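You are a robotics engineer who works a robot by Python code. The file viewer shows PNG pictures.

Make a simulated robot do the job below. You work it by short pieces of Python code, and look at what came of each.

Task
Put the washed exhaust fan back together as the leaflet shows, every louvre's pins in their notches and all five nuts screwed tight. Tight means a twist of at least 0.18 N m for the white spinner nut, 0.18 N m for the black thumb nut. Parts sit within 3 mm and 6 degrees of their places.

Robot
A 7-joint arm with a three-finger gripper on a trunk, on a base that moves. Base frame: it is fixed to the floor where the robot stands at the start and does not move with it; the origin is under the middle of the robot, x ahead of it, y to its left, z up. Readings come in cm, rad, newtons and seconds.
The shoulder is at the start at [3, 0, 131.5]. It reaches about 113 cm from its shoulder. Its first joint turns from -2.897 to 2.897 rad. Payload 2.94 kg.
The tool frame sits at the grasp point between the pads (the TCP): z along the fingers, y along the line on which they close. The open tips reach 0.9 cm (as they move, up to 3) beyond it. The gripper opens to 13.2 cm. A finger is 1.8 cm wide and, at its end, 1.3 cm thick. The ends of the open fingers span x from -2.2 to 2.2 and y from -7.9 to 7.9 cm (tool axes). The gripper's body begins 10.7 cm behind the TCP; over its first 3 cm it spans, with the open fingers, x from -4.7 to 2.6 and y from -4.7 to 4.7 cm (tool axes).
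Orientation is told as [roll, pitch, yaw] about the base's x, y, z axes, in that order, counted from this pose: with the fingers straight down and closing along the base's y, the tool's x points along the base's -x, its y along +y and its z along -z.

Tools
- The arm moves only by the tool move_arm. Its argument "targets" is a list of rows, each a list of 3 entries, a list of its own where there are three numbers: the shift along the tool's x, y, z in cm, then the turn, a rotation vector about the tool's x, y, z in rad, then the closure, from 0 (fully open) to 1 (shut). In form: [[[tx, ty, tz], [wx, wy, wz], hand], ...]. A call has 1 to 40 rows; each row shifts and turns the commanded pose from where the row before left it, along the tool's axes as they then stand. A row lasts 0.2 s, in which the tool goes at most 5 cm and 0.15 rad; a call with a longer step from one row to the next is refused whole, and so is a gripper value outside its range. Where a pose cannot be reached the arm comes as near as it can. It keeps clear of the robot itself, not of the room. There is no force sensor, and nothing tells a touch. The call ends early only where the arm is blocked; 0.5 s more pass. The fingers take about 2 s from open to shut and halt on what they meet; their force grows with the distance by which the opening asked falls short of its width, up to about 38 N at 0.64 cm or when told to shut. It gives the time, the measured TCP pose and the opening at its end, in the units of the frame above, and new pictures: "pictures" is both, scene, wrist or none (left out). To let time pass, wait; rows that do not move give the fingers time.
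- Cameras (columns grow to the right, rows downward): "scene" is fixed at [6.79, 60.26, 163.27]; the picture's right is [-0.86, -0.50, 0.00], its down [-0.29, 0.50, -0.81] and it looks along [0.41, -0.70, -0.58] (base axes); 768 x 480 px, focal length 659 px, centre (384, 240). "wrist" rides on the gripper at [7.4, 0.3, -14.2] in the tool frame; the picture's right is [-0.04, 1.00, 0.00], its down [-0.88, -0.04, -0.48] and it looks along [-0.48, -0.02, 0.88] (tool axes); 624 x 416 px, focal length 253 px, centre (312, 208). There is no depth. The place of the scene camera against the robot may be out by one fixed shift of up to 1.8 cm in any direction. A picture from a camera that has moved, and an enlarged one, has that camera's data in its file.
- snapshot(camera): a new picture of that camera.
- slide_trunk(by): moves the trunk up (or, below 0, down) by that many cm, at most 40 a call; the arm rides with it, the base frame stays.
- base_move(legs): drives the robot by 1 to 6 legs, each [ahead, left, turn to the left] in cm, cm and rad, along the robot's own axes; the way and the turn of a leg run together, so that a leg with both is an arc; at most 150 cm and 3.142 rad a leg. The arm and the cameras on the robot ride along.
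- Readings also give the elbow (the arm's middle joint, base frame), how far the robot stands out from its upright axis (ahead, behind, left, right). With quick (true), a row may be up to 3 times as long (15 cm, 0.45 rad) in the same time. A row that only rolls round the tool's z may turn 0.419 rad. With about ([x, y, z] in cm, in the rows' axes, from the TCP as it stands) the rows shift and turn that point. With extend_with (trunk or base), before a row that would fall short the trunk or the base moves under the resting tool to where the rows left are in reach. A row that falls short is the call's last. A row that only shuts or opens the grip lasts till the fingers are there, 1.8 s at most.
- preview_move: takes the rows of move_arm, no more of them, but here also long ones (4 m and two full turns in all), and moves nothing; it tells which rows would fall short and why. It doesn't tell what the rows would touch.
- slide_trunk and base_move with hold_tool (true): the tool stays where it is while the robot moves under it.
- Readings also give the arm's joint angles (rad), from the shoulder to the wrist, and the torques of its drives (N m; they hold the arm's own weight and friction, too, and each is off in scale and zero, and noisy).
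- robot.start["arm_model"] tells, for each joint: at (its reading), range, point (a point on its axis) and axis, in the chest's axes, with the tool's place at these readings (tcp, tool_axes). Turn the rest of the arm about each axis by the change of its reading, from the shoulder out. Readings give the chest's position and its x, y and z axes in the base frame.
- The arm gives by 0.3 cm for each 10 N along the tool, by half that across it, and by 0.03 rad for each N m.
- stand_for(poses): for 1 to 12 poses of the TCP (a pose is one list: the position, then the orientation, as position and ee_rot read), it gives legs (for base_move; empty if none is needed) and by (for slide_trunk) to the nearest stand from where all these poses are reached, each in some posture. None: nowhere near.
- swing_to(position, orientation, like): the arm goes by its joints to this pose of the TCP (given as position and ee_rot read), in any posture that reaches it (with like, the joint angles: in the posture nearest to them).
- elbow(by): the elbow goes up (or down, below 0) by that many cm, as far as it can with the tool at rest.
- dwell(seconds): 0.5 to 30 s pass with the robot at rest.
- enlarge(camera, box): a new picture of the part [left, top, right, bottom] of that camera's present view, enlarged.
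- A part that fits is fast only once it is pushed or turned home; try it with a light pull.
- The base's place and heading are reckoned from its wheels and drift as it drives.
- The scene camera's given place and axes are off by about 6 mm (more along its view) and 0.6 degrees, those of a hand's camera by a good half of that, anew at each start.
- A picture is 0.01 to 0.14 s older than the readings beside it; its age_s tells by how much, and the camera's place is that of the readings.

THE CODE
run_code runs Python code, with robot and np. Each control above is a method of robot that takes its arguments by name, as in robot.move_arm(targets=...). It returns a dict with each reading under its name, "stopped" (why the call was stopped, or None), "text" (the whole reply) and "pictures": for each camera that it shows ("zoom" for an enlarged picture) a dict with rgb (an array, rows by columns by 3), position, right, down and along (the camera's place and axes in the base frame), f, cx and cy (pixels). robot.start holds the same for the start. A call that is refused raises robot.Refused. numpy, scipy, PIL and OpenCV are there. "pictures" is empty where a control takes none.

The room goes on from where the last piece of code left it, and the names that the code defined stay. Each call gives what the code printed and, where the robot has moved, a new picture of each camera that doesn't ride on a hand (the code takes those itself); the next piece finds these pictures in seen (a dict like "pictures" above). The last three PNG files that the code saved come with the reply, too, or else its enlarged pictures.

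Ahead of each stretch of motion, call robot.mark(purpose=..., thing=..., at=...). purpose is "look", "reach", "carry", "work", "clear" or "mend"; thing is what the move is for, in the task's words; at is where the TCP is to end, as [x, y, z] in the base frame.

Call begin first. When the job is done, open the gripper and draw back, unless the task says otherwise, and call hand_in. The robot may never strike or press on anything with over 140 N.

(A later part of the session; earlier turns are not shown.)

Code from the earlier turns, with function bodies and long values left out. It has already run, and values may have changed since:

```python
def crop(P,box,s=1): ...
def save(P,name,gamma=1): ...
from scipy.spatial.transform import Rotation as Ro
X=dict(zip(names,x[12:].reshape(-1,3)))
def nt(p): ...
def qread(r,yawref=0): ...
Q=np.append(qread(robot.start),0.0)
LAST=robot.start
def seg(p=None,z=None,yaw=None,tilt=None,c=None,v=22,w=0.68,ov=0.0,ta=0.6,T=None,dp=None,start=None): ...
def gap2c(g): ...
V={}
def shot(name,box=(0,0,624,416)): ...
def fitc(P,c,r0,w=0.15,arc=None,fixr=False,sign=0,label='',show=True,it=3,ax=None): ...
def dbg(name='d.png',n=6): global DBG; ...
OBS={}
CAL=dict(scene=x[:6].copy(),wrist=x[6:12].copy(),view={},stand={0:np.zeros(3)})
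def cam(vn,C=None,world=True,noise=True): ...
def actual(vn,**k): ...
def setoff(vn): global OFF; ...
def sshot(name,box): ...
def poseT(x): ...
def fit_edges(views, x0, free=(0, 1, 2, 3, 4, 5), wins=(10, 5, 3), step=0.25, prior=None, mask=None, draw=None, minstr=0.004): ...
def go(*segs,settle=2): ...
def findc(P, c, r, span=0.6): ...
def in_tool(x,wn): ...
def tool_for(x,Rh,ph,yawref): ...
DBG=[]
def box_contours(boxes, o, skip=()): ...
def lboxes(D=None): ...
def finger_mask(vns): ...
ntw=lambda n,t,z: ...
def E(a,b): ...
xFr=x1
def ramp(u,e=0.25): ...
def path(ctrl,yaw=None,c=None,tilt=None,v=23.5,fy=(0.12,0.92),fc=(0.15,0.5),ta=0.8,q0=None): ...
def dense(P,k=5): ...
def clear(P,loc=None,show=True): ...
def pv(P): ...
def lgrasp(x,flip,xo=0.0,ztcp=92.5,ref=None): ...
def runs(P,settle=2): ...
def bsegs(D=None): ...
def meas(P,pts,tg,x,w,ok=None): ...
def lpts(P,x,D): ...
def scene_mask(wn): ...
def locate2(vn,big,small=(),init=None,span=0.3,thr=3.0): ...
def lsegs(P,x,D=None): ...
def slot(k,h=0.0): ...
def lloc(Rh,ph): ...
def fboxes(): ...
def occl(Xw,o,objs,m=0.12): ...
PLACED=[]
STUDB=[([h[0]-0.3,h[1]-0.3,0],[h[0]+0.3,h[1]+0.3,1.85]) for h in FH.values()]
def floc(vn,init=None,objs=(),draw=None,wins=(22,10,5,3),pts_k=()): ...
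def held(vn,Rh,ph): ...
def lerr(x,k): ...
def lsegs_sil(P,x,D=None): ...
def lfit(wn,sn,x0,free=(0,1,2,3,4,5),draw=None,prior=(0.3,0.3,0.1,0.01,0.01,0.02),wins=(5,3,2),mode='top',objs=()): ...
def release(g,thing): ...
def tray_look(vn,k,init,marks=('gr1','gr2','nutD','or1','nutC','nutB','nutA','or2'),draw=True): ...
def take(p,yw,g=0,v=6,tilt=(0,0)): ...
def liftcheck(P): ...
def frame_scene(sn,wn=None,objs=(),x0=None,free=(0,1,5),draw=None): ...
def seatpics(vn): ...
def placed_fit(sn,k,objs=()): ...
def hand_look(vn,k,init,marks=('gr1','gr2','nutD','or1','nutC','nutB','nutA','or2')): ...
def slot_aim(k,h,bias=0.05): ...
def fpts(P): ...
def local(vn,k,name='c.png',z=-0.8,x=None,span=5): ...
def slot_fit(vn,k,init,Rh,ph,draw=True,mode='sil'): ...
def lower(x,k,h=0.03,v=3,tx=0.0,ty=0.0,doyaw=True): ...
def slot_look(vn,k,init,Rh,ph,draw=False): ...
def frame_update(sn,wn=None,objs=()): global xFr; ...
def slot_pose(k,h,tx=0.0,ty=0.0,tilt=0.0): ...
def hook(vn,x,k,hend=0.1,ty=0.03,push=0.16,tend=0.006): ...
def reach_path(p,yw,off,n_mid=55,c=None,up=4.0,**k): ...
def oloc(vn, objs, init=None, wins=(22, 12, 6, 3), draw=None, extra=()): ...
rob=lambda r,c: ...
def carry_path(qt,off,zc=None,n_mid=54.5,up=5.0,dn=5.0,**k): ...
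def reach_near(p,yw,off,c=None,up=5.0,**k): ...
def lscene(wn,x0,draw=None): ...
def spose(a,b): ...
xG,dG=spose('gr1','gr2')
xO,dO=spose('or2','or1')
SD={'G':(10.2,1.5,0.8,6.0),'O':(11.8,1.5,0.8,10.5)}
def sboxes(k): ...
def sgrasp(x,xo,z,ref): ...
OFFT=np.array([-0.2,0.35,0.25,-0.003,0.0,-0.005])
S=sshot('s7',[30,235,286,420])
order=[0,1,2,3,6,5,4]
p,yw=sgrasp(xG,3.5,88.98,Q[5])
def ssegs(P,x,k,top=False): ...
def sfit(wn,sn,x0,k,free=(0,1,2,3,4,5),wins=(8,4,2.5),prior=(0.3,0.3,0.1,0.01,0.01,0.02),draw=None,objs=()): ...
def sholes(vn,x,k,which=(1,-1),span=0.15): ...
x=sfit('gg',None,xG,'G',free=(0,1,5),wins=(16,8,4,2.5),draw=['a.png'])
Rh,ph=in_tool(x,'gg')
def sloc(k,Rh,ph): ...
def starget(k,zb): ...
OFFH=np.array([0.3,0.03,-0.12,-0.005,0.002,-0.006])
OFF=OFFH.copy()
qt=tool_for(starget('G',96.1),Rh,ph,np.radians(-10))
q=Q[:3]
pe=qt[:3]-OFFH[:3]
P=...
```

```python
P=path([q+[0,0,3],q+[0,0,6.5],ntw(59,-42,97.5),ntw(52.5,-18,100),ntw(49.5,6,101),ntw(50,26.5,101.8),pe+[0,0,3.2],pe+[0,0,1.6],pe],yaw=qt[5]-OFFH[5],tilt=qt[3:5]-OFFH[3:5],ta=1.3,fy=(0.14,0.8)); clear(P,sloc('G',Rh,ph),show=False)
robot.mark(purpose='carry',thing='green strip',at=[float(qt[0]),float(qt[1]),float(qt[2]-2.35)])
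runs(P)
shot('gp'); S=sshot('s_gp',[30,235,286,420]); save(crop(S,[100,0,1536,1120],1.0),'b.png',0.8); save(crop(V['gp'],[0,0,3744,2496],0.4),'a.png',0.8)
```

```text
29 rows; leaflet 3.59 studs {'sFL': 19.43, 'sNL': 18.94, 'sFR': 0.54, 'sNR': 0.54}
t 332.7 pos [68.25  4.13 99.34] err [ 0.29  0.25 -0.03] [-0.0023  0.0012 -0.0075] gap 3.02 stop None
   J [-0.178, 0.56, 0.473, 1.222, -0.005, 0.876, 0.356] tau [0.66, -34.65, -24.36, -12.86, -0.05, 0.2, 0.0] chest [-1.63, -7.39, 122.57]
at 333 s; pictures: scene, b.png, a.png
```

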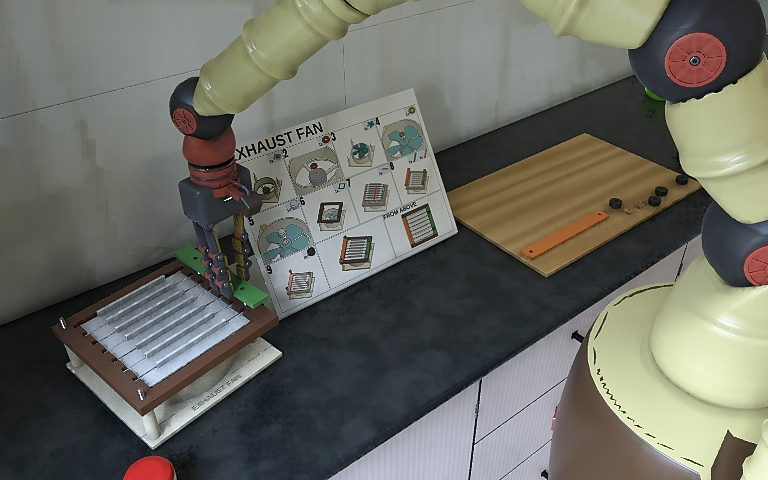

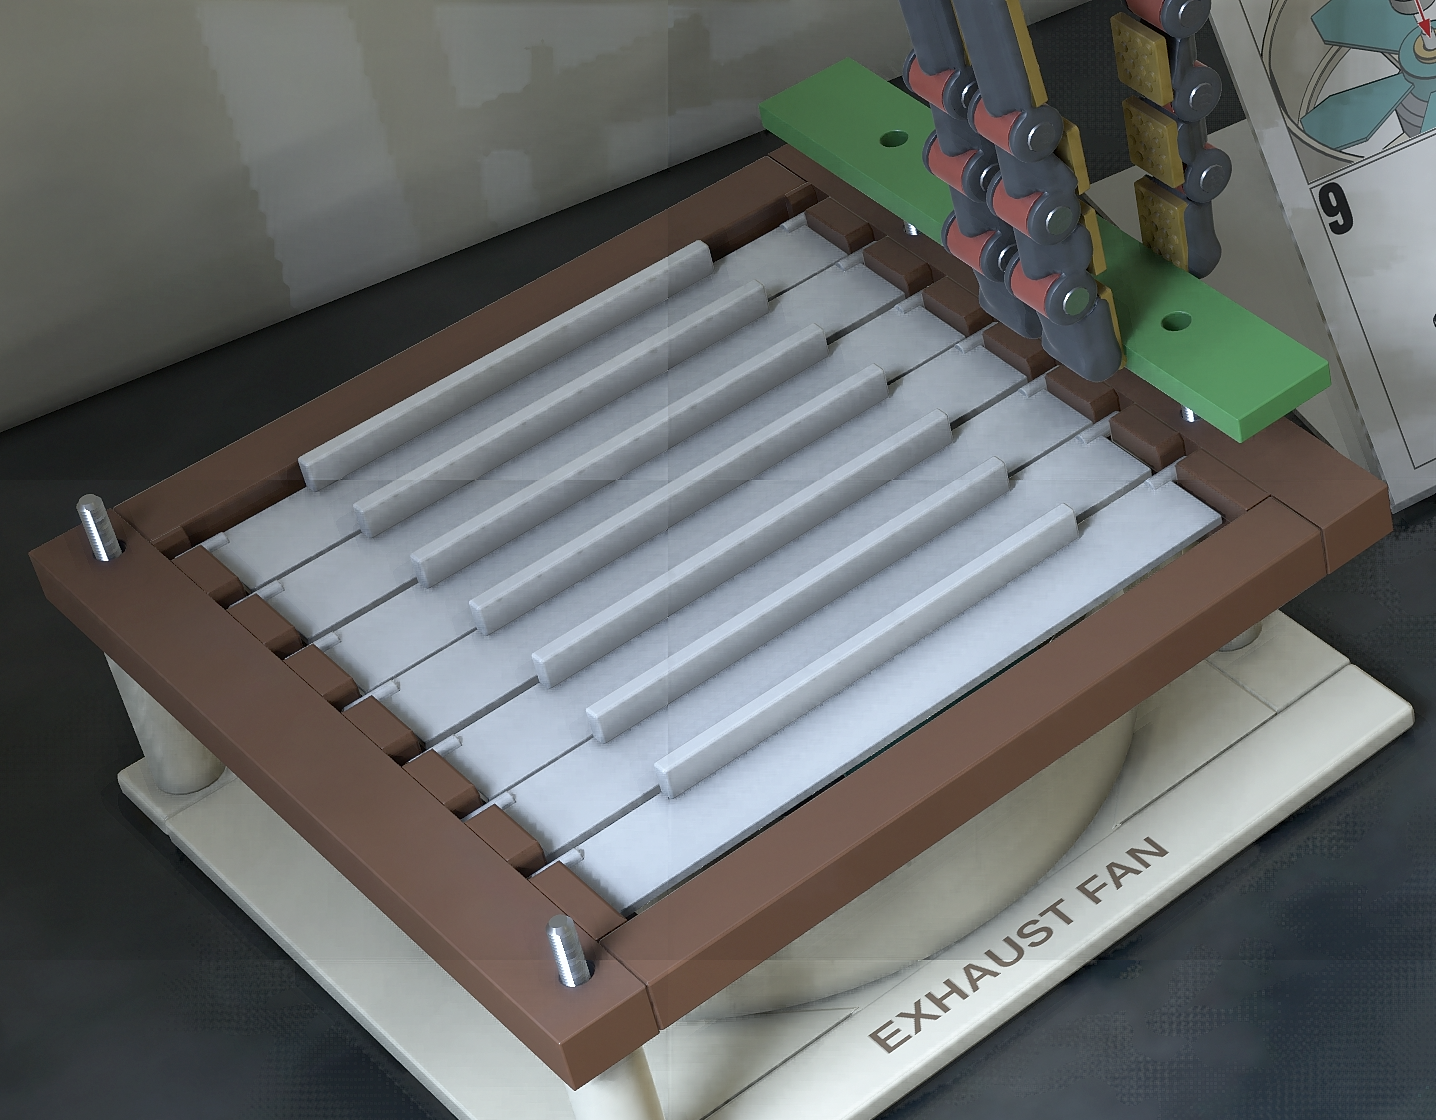

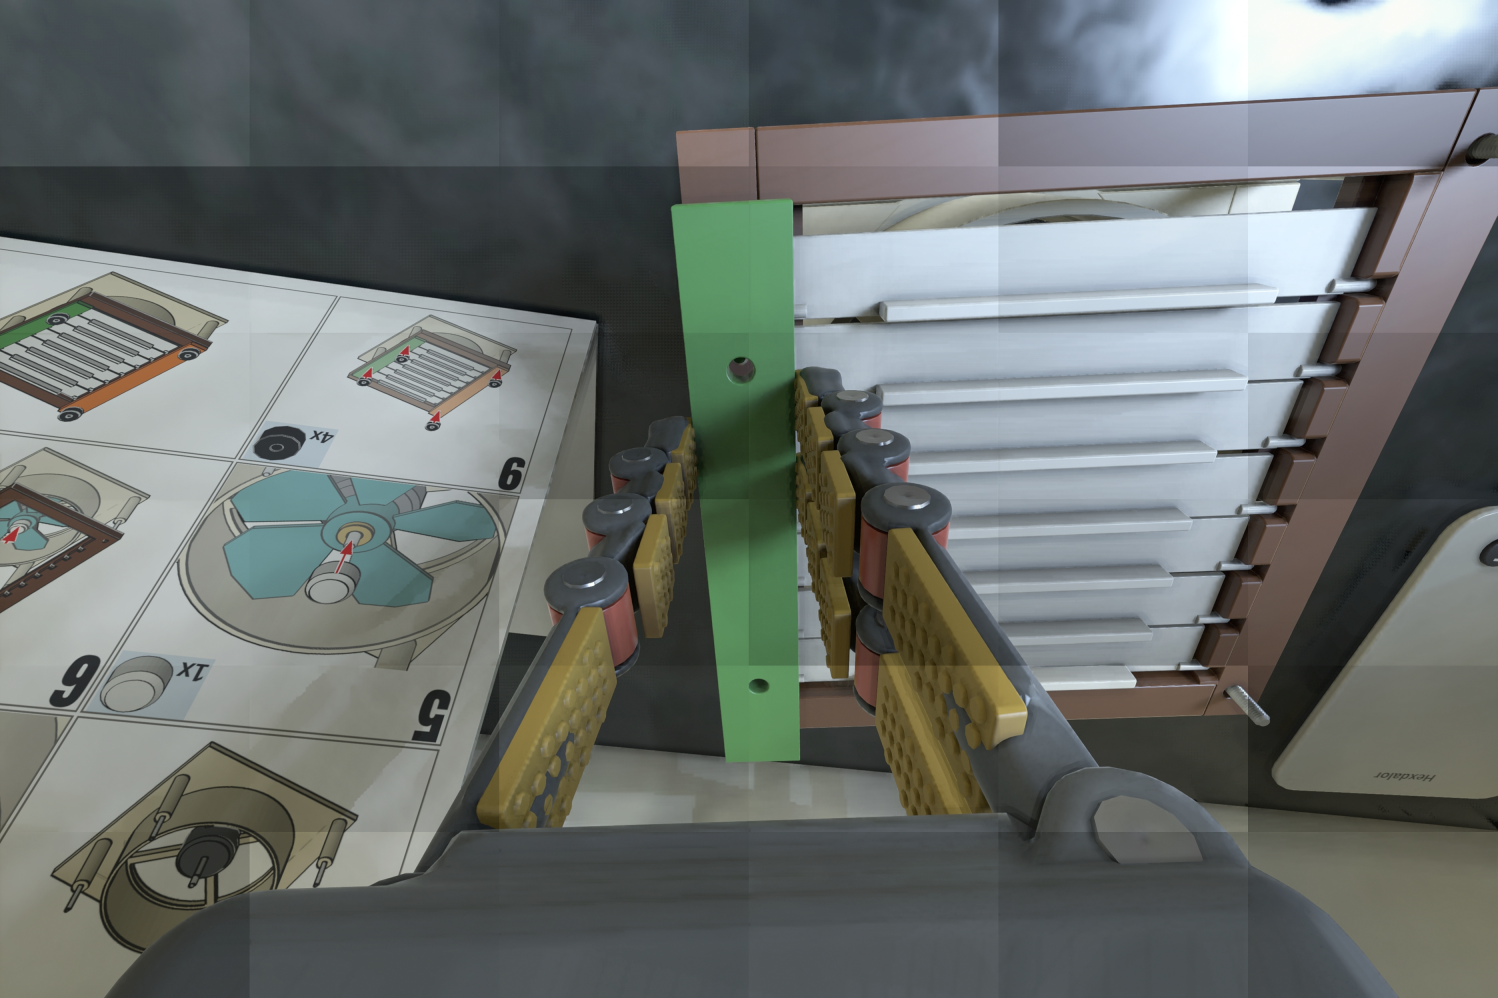

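```python
def serr(x,k):
    R,t=poseT(x); Rf=poseT(xFr)[0]; E_=[]
    for s_,n in zip((1,-1),('sNR','sFR') if k=='G' else ('sNL','sFL')):
        e=Rf.T@(R@[s_*SD[k][3],0,-0.8]+t-X[n]); E_.append(e); print('  ',n,e.round(3))
    return E_
def strip_fit(vn,k,init,Rh,ph,pts_k=(),draw=True):
    DBG.clear()
    floc(vn,init=init,objs=[(lambda:held(vn,Rh,ph),sboxes(k))],draw='a.png' if draw else None,wins=(22,12,7,4,3),pts_k=pts_k)
    x0=held(vn,Rh,ph); x1=sfit(vn,None,x0,k,free=(0,1,5),wins=(6,3,2)); serr(x1,k)
    x=sfit(vn,'s_'+vn,x1,k,wins=(6,4,2.5),draw=[None,'b.png'] if draw else None,objs=[(xFr,STUDB)]); serr(x,k); print('in hand',in_tool(x,vn)[1].round(3))
    return x1,x
x1,x=strip_fit('gp','G','l2p',Rh,ph,pts_k=['sFL']); sholes('gp',x,'G'); sholes('s_gp',x,'G'); dbg()
```

```text
gp view [ 0.0383 -0.1376 -0.1007 -0.0019 -0.0016  0.    ] med 0.26 n 158 off [ 0.2819  0.1119 -0.0694 -0.0013  0.0007 -0.0037]
fit [71.719  3.331 96.952] [ 0.0037 -0.0012] 169.71 med 0.27 n 137
   sNR [-0.083 -0.027  0.591]
   sFR [-0.11  -0.044  0.595]
fit [71.72   3.326 96.949] [ 0.0256 -0.0042] 169.69 med 0.27 n 239
   sNR [-0.098 -0.027  0.594]
   sFR [-0.121 -0.043  0.586]
in hand [-3.525 -0.033  2.37 ]
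 hole 1 [ 0.008 -0.028 -0.001] 0.382
 hole -1 [-0.007 -0.01  -0.   ] 0.372
 hole 1 [ 0.003 -0.019 -0.001] 0.376
 hole -1 [-0.013 -0.011 -0.   ] 0.372
at 333 s; pictures: a.png, b.png, d.png
```

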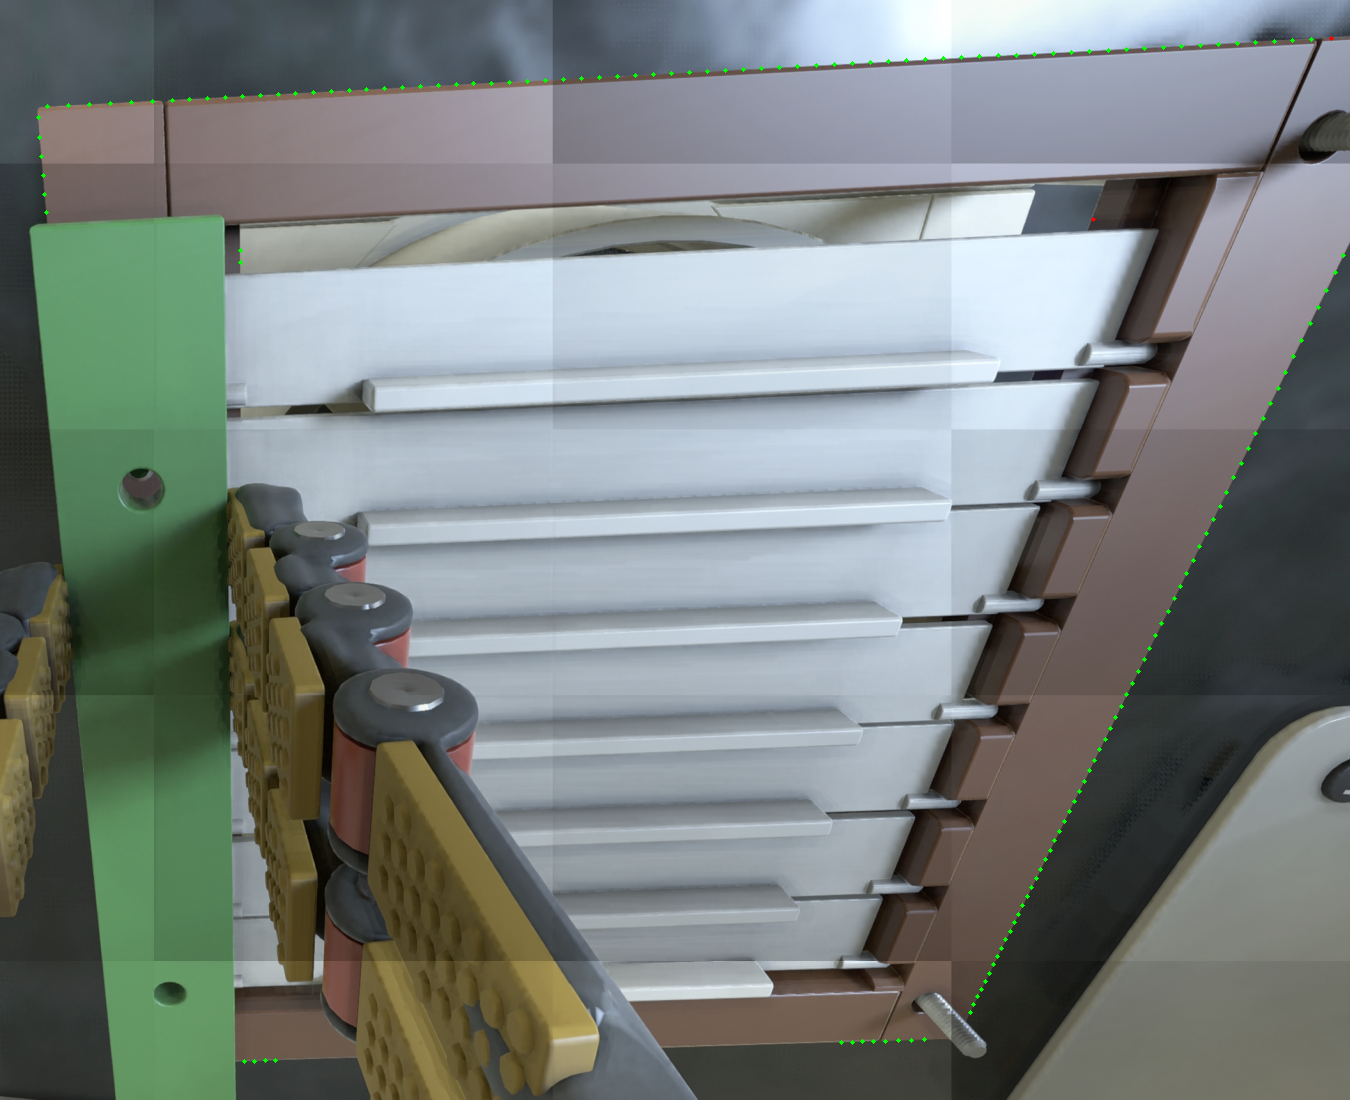

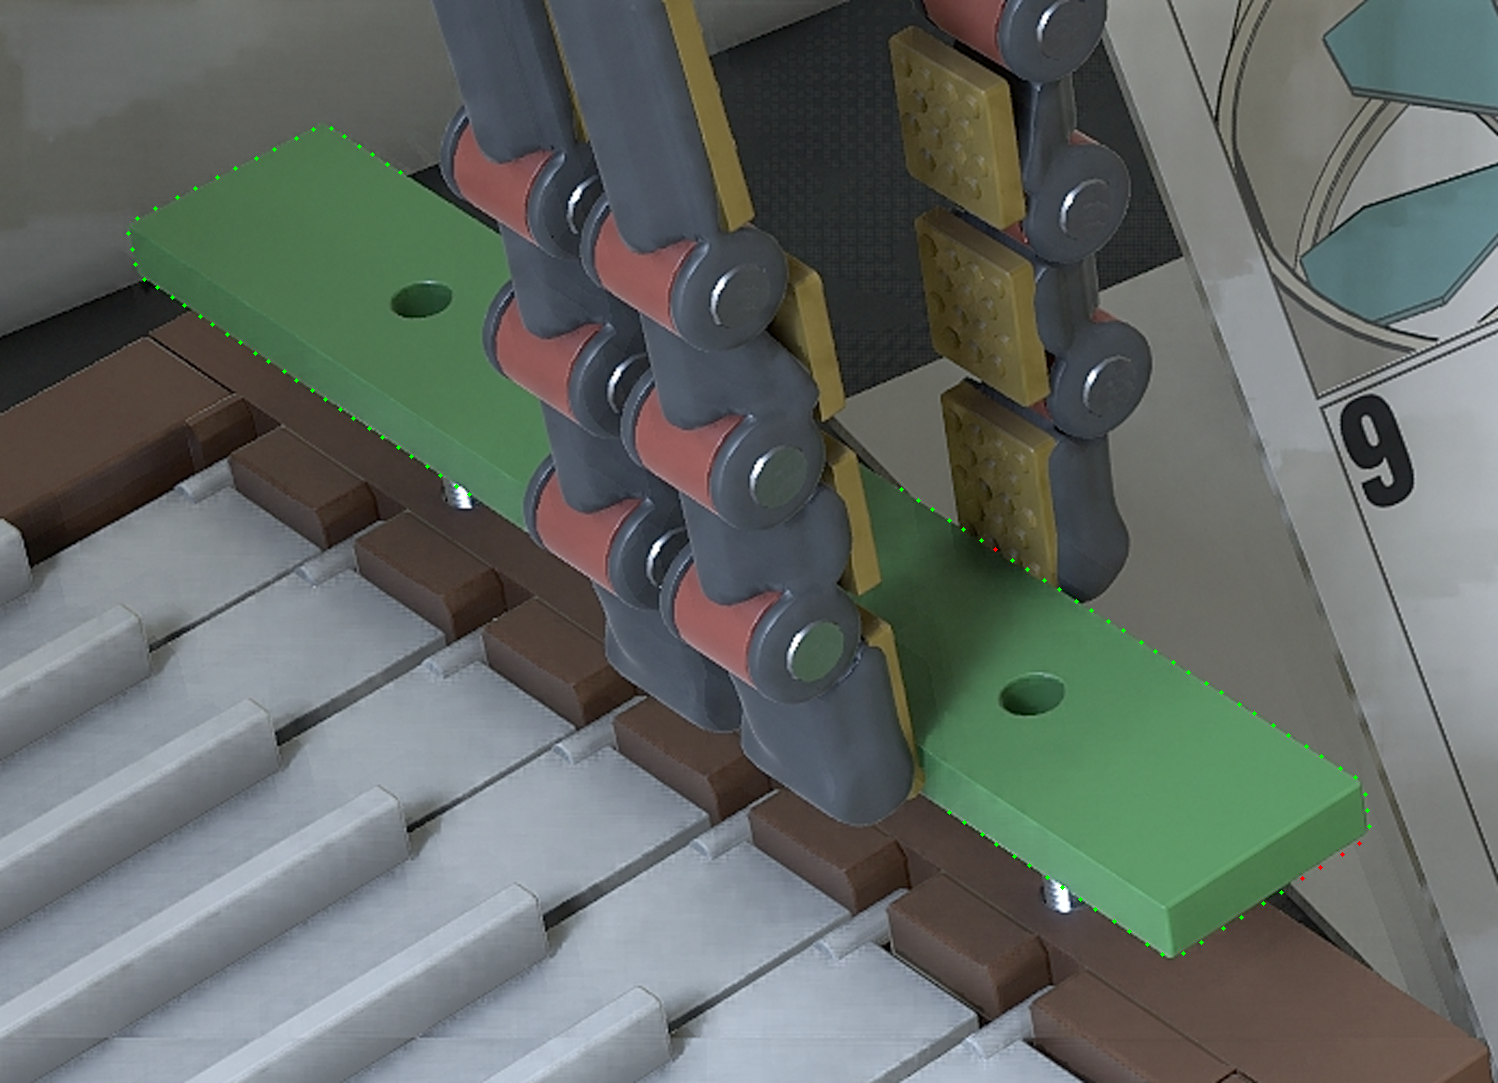

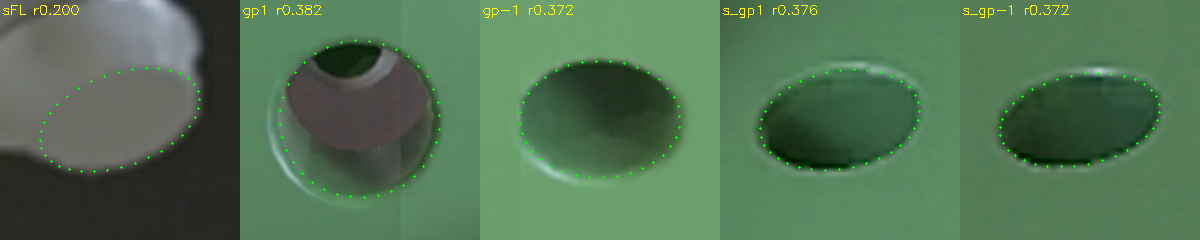

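```python
def strip_down(vn,x,k,bias=(0.02,-0.03),z1=1.1):
    setoff(vn); tg=starget(k,93.73); Rf=poseT(xFr)[0]; R,t=poseT(x); cb=R@[0,0,-0.8]+t
    dy=(tg[5]-x[5]+np.pi)%(2*np.pi)-np.pi; dy=dy if abs(dy)>0.0015 else 0.0; tcp=Q[:3]+OFF[:3]; Rz=Ro.from_rotvec([0,0,dy]).as_matrix()
    dp=Rz@(tcp-cb)+cb-tcp+tg[:3]+Rf@[*bias,0]-cb; dp[2]=0; tot=cb[2]-93.73; z1=cb[2]-95.56+0.55; print('corr',dp.round(3),round(dy,4),'down',round(tot,2))
    e0=qread(LAST,Q[5])-Q[:6]; t0=np.array(LAST['joint torques'])
    go(seg(dp=dp,yaw=Q[5]+dy,v=2),seg(dp=[0,0,-z1],v=2.2,start=0.12),settle=0)
    de=qread(LAST,Q[5])-Q[:6]-e0; dt=np.array(LAST['joint torques'])-t0; print('change',de.round(3),dt.round(1))
    if de[2]<0.2 and np.abs(de[3:5]).max()<0.011 and dt[1]<2.8:
        go(seg(dp=[0,0,-(tot-z1-0.02)],v=3),settle=0); de=qread(LAST,Q[5])-Q[:6]-e0; print('change',de.round(3),(np.array(LAST['joint torques'])-t0).round(1))
Rh,ph=in_tool(x1,'gp')
strip_down('gp',(x+x1)/2,'G')
shot('gd'); sshot('s_gd',[30,235,286,420]); x1,x=strip_fit('gd','G','gp',Rh,ph)
```

```text
OFF [ 0.2819  0.1119 -0.0694 -0.0013  0.0007 -0.0037]
corr [-0.015 -0.115  0.   ] -0.0021 down 2.42
t 334.0 pos [68.18  3.91 98.25] err [0.23 0.14 0.02] [-0.0021  0.0022 -0.0114] gap 3.02 stop None
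   J [-0.176, 0.572, 0.48, 1.22, -0.005, 0.86, 0.361] tau [2.88, -34.6, -23.46, -11.76, -0.17, 0.2, -0.01] chest [-1.63, -7.36, 122.57]
change [-0.055 -0.105  0.051  0.     0.001 -0.004] [ 2.2  0.   0.9  1.1 -0.1  0.  -0. ]
t 335.1 pos [68.19  3.93 96.84] err [ 0.24  0.16 -0.13] [-0.0041  0.0026 -0.0124] gap 3.02 stop None
   J [-0.176, 0.586, 0.487, 1.216, -0.007, 0.843, 0.365] tau [0.95, -34.79, -24.02, -13.04, -0.06, 0.35, -0.05] chest [-1.63, -7.36, 122.57]
change [-0.045 -0.085 -0.099 -0.002  0.001 -0.005] [ 0.3 -0.1  0.3 -0.2 -0.   0.1 -0. ]
gd view [-0.0049 -0.2036  0.1411 -0.0009  0.0018  0.0008] med 0.25 n 143 off [ 0.2632  0.1203 -0.0606 -0.0038  0.0006 -0.0093]
fit [71.683  3.196 94.563] [ 0.0013 -0.0015] 169.27 med 0.23 n 137
   sNR [ 0.01  -0.04  -1.803]
   sFR [ 0.074 -0.057 -1.791]
fit [71.684  3.194 94.607] [ 0.025  -0.0022] 169.25 med 0.29 n 225
   sNR [-0.01  -0.042 -1.736]
   sFR [ 0.059 -0.058 -1.769]
in hand [-3.527 -0.025  2.323]
at 335 s; pictures: scene, a.png, b.png
```

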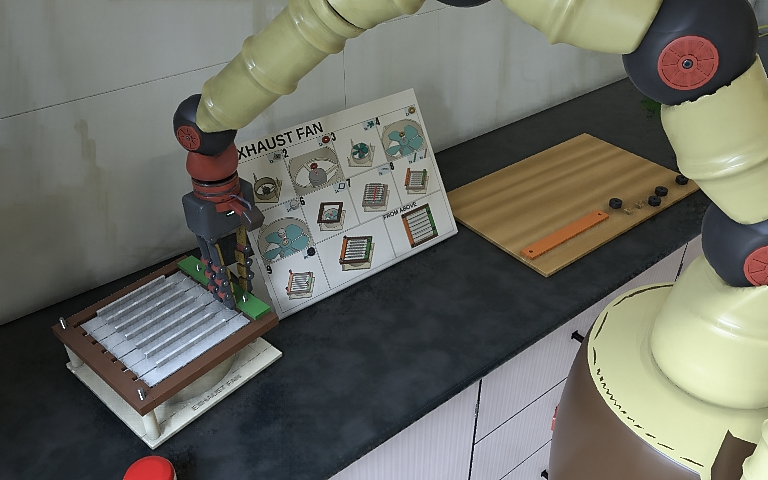

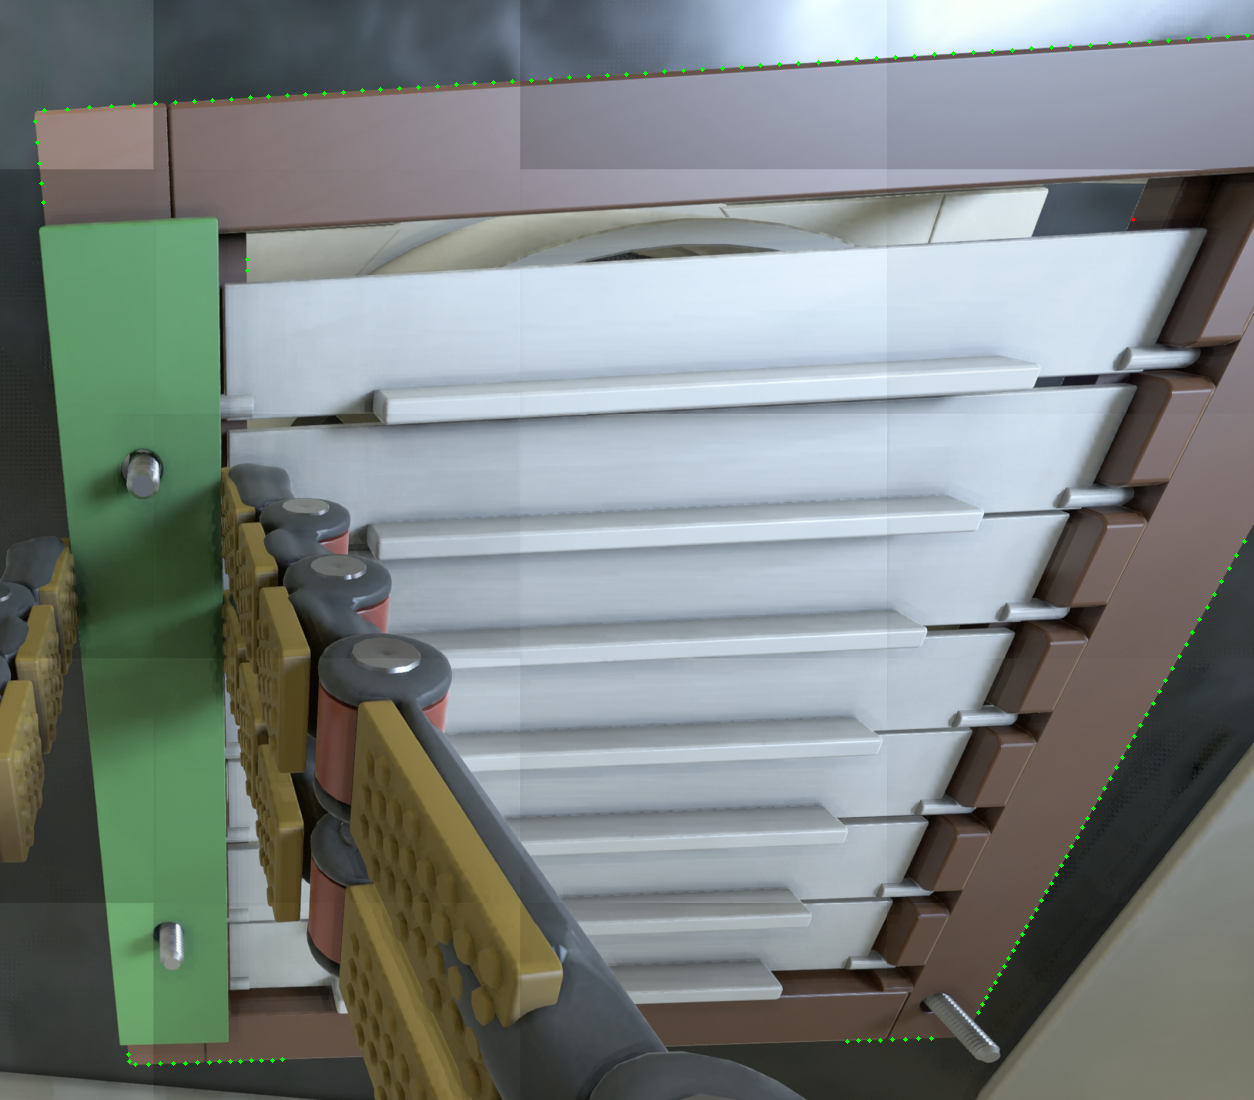

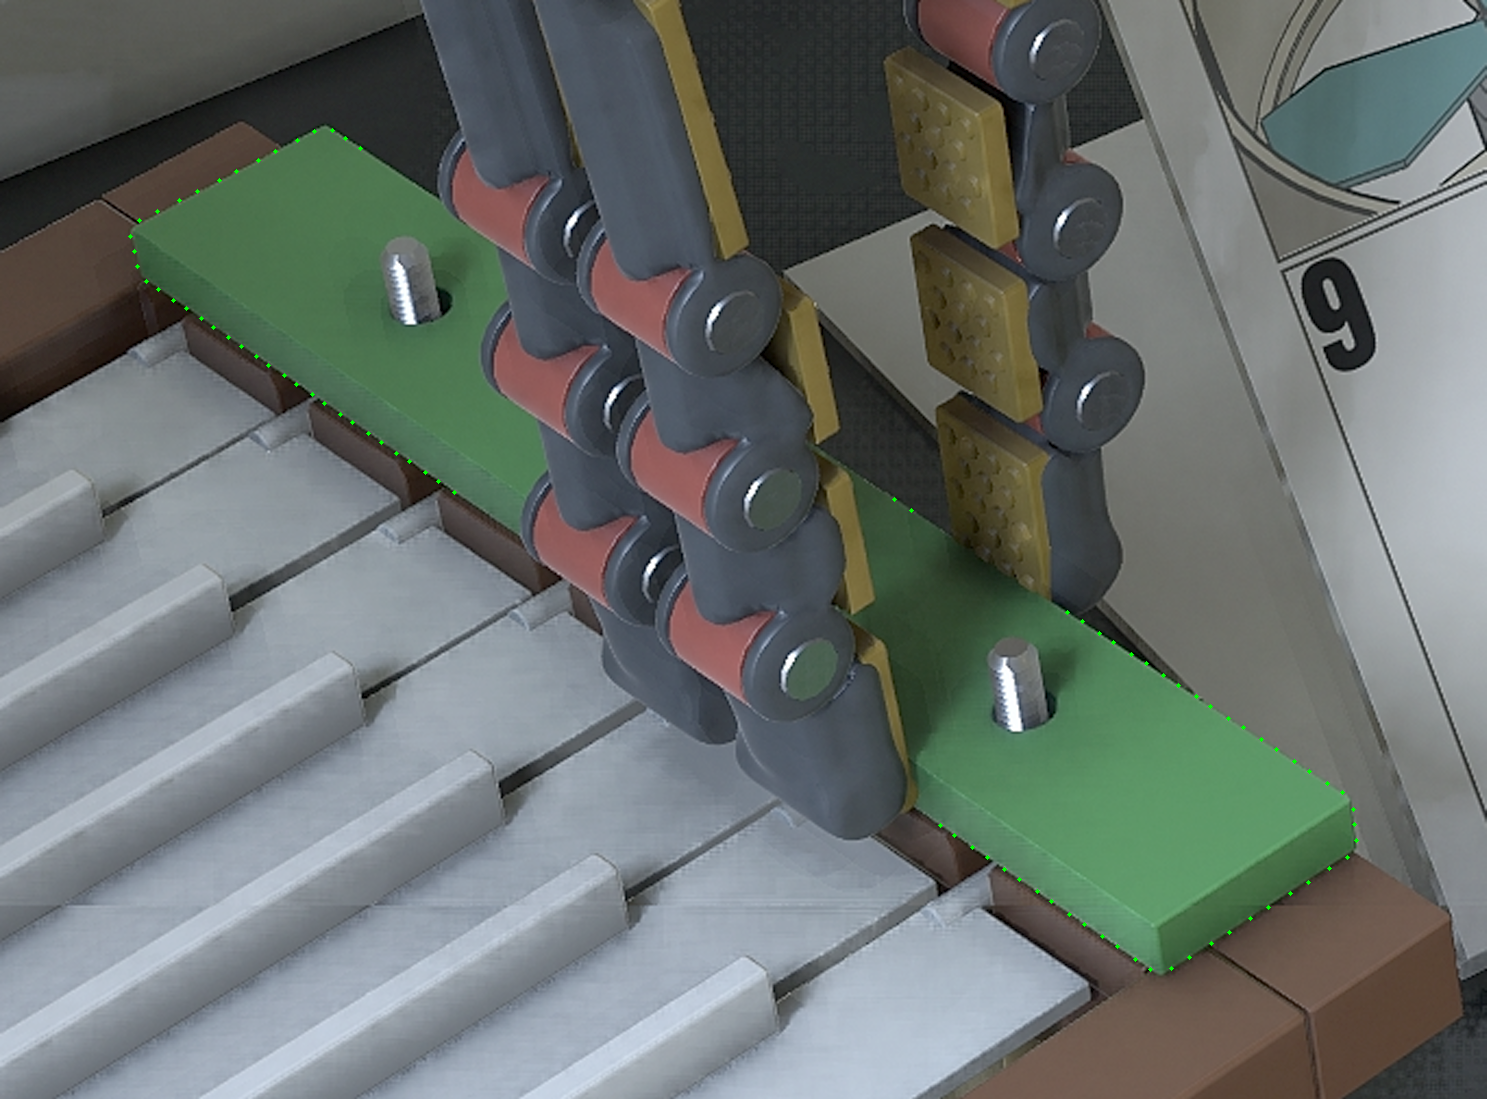

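```python
xGp=x1.copy(); xGp[2]=94.53; xGp[3:5]=0; PLACED.append((xGp,sboxes('G'))); setoff('gd')
OFFT=np.array([-0.12,0.36,0.13,-0.001,0.002,-0.004])
R_,t_=poseT(xO); p=R_@[-1.5,0,0]+t_; p[2]=91.7; yw=xO[5]; print(nt(p),np.degrees(yw))
q=Q[:3]; pe=p-OFFT[:3]
def orange_reach(): return path([q+[0,0,3],q+[0,0,5.3],ntw(54,17,101.8),ntw(49,-18,98),pe+[0,0,4.5],pe+[0,0,2],pe],yaw=yw-OFFT[5],tilt=-OFFT[3:5],c=gap2c(4.2),ta=1.1,fy=(0.2,0.88))
P=orange_reach(); clear(P); liftcheck(P); pv(P)
```

```text
OFF [ 0.2632  0.1203 -0.0606 -0.0038  0.0006 -0.0093]
[ 47.01 -37.87  91.7 ] 68.44278927054741
22 rows; leaflet 3.56 studs {'sFL': 22.12, 'sNL': 19.3, 'sFR': 7.08, 'sNR': 0.0}
[[62.1, 27.9, 97.1, -10.2], [62.0, 27.8, 99.8, -10.2], [58.4, 22.5, 101.9, -10.0], [54.9, 14.1, 101.4, -1.0], [52.7, 5.3, 100.5, 11.4], [51.2, -3.7, 99.6, 23.8], [49.9, -12.8, 98.6, 36.2], [48.8, -21.8, 97.7, 48.6], [47.9, -30.9, 96.6, 61.0], [47.3, -37.6, 94.3, 68.6], [47.2, -38.2, 91.7, 68.7]]
at + 1.5 lateral 0.06 yaw 0.0
at + 3 lateral 0.59 yaw 0.0
every row is in reach
at 335 s; pictures: scene
```

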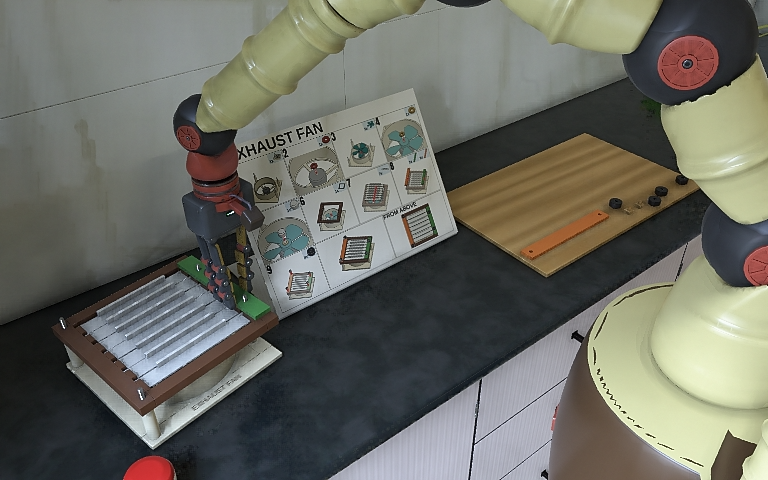

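```python
release(4.0,'green strip'); q=Q[:3].copy()
P=orange_reach()
robot.mark(purpose='reach',thing='orange strip',at=[float(p[0]),float(p[1]),89.0])
runs(P,1)
shot('oh'); sshot('s_oh',[440,160,696,320]); DBG.clear(); locate2('oh',['or1','or2'],init='l1h',span=0.45); dbg()
save(crop(V['oh'],[0,0,3744,2496],0.35),'a.png',0.8)
S=sshot('s8',[30,235,286,420]); save(crop(S,[100,100,1536,1120],1.0),'b.png',0.8)
```

```text
t 336.1 pos [68.35  3.95 96.92] err [ 0.4   0.18 -0.05] [-0.0037  0.0046 -0.0124] gap 3.97 stop None
   J [-0.176, 0.59, 0.485, 1.213, -0.007, 0.848, 0.365] tau [0.73, -33.78, -23.69, -12.62, -0.01, 0.11, -0.06] chest [-1.64, -7.37, 122.57]
t 341.4 pos [ 30.27 -52.    91.55] err [-0.17  0.56 -0.02] [-0.0025  0.0037 -0.0116] gap 4.09 stop None
   J [0.977, 0.325, 0.693, 1.59, -0.002, 0.531, -2.169] tau [1.21, -27.19, -20.95, -9.55, -0.08, 0.16, -0.06] chest [-2.06, -7.88, 122.61]
oh noise [ 0.1196 -0.2225  0.0243 -0.0001 -0.0001  0.0012] res {'or1': 0.1, 'or2': 0.1}
off [-0.1763  0.4233  0.0065 -0.0018  0.0062 -0.0074]
at 341 s; pictures: scene, d.png, a.png, b.png
```

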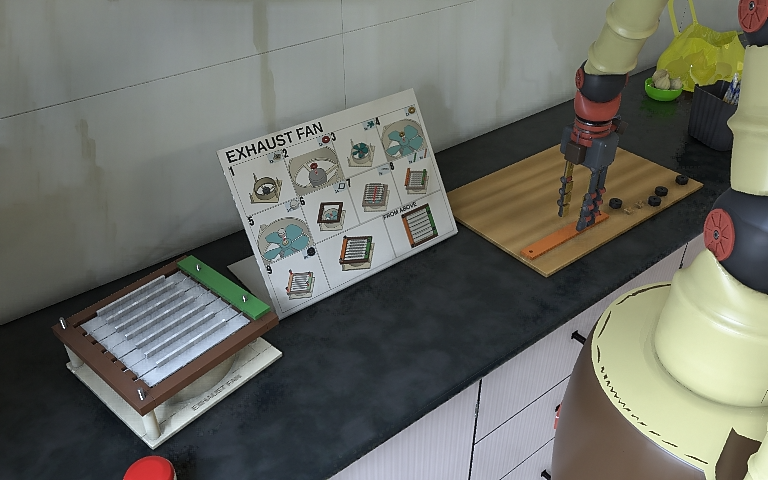

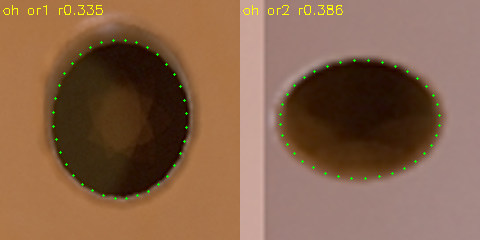

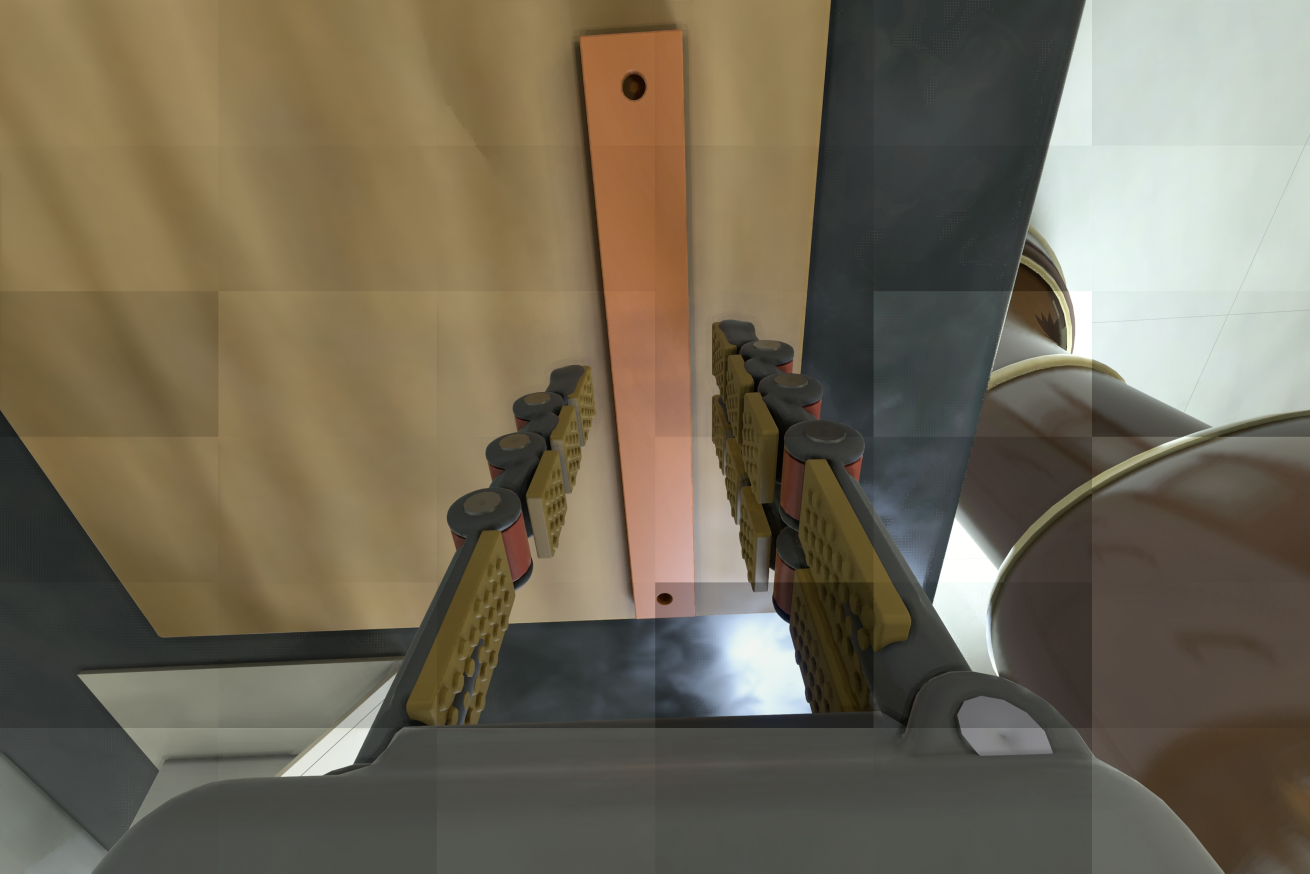

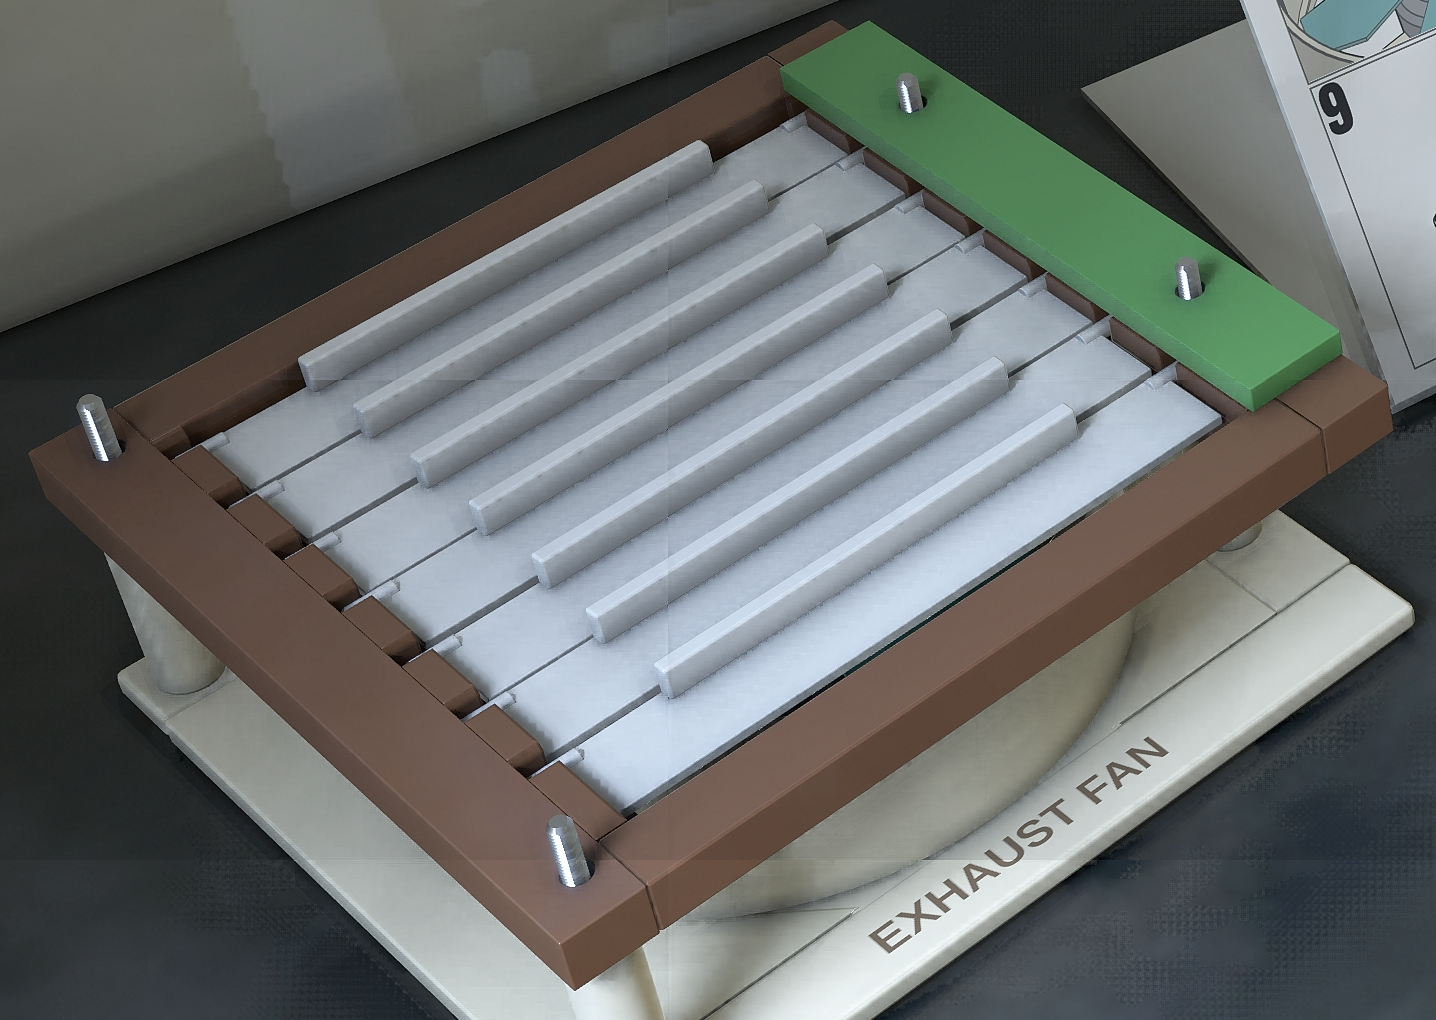

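```python
for k_ in [k for k in OBS if k[0]=='oh' and k[1]=='or1']: OBS.pop(k_)
oloc('oh',[(xO,lambda P,x:ssegs(P,x,'O'))],wins=(8,5,3)); setoff('oh')
p=poseT(xO)[0]@[-1.5,0,0]+xO[:3]; p[2]=89.03; take(p,xO[5])
shot('og'); sshot('s_og',[440,160,696,320]); CAL['view']['og']=CAL['view']['oh'].copy()
P_=cam('s_og'); m_=scene_mask('og'); xs_=fit_edges([(P_,ssegs(P_,xO,'O'))],xO,free=(0,1,5),wins=(6,3,2),mask=lambda vi,Xw,uv:m_(Xw,P_['position']),draw=['b.png'])
oloc('og',[(xs_,lambda P,x:ssegs(P,x,'O'))],wins=(18,10,5,3),draw='a.png')
x=sfit('og',None,xs_,'O',free=(0,1,5),wins=(5,3,2)); x[5]+=np.pi; Rh,ph=in_tool(x,'og'); print(ph.round(3),Rh.round(4).tolist(),actual('og').round(3))
OFFH=np.array([0.3,0.1,-0.14,-0.004,0.002,-0.008]); OFF=OFFH.copy()
qt=tool_for(starget('O',96.15),Rh,ph,np.radians(-10)); print(qt.round(3),nt(qt[:3]))
q=Q[:3].copy(); pe=qt[:3]-OFFH[:3]
P=path([q+[0,0,3],q+[0,0,6.5],ntw(48.5,-18,99.3),ntw(50,10,101.5),ntw(54,33,102),pe+[0,0,3.2],pe+[0,0,1.6],pe],yaw=qt[5]-OFFH[5],tilt=qt[3:5]-OFFH[3:5],ta=1.3,fy=(0.16,0.82)); clear(P,sloc('O',Rh,ph)); liftcheck(P); pv(P)
```

```text
oh view [ 0.1255 -0.1896 -0.0136  0.0004 -0.0002  0.0013] med 0.23 n 176 off [-0.1696  0.4635 -0.0278 -0.0013  0.006  -0.0072]
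OFF [-0.1696  0.4635 -0.0278 -0.0013  0.006  -0.0072]
corr [ 0.05 -0.1  -2.51] 0.0032
t 343.8 pos [ 30.21 -52.13  89.29] err [-0.28  0.53  0.23] [-0.0037  0.0027 -0.0128] gap 2.98 stop None
   J [0.979, 0.363, 0.71, 1.569, 0.007, 0.492, -2.182] tau [0.64, -26.96, -19.99, -8.66, -0.09, 0.17, -0.01] chest [-2.06, -7.89, 122.62]
fit [ 30.899 -50.814  86.633] [0. 0.] 68.29 med 0.5 n 116
og view [ 0.128  -0.1237  0.0779  0.0007 -0.0003  0.0015] med 0.28 n 147 off [-0.1883  0.4252  0.1793 -0.0019  0.0049 -0.0083]
fit [ 30.898 -50.814  86.633] [0. 0.] 68.29 med 0.24 n 150
[-1.543 -0.031  2.604] [[1.0, 0.0016, 0.0001], [0.0016, -1.0, -0.0012], [0.0001, 0.0012, -1.0]] [ 30.298 -52.235  89.237  -0.001  -0.001   1.193]
[74.043 24.415 99.554 -0.001  0.    -0.18   1.   ] [60.38 49.33 99.55]
27 rows; leaflet 5.87 studs {'sFL': 0.59, 'sNL': 0.59, 'sFR': 5.88, 'sNR': 2.62}
[[47.3, -38.2, 89.1, 68.9], [47.3, -38.2, 91.2, 68.9], [47.6, -34.3, 95.5, 68.7], [48.1, -25.6, 97.7, 61.9], [48.6, -16.4, 99.1, 51.5], [49.1, -7.1, 100.1, 41.1], [49.8, 2.2, 100.8, 30.7], [50.7, 11.5, 101.3, 20.3], [52.0, 20.7, 101.7, 9.9], [53.8, 29.8, 102.0, -0.5], [56.4, 38.8, 102.3, -9.1], [59.1, 46.3, 102.4, -9.9], [60.1, 49.1, 100.4, -9.9], [60.1, 49.1, 99.7, -9.9]]
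at + 1.5 lateral 0.04 yaw 0.0
at + 3 lateral 0.42 yaw 0.0
every row is in reach
at 344 s; pictures: scene, b.png, a.png
```

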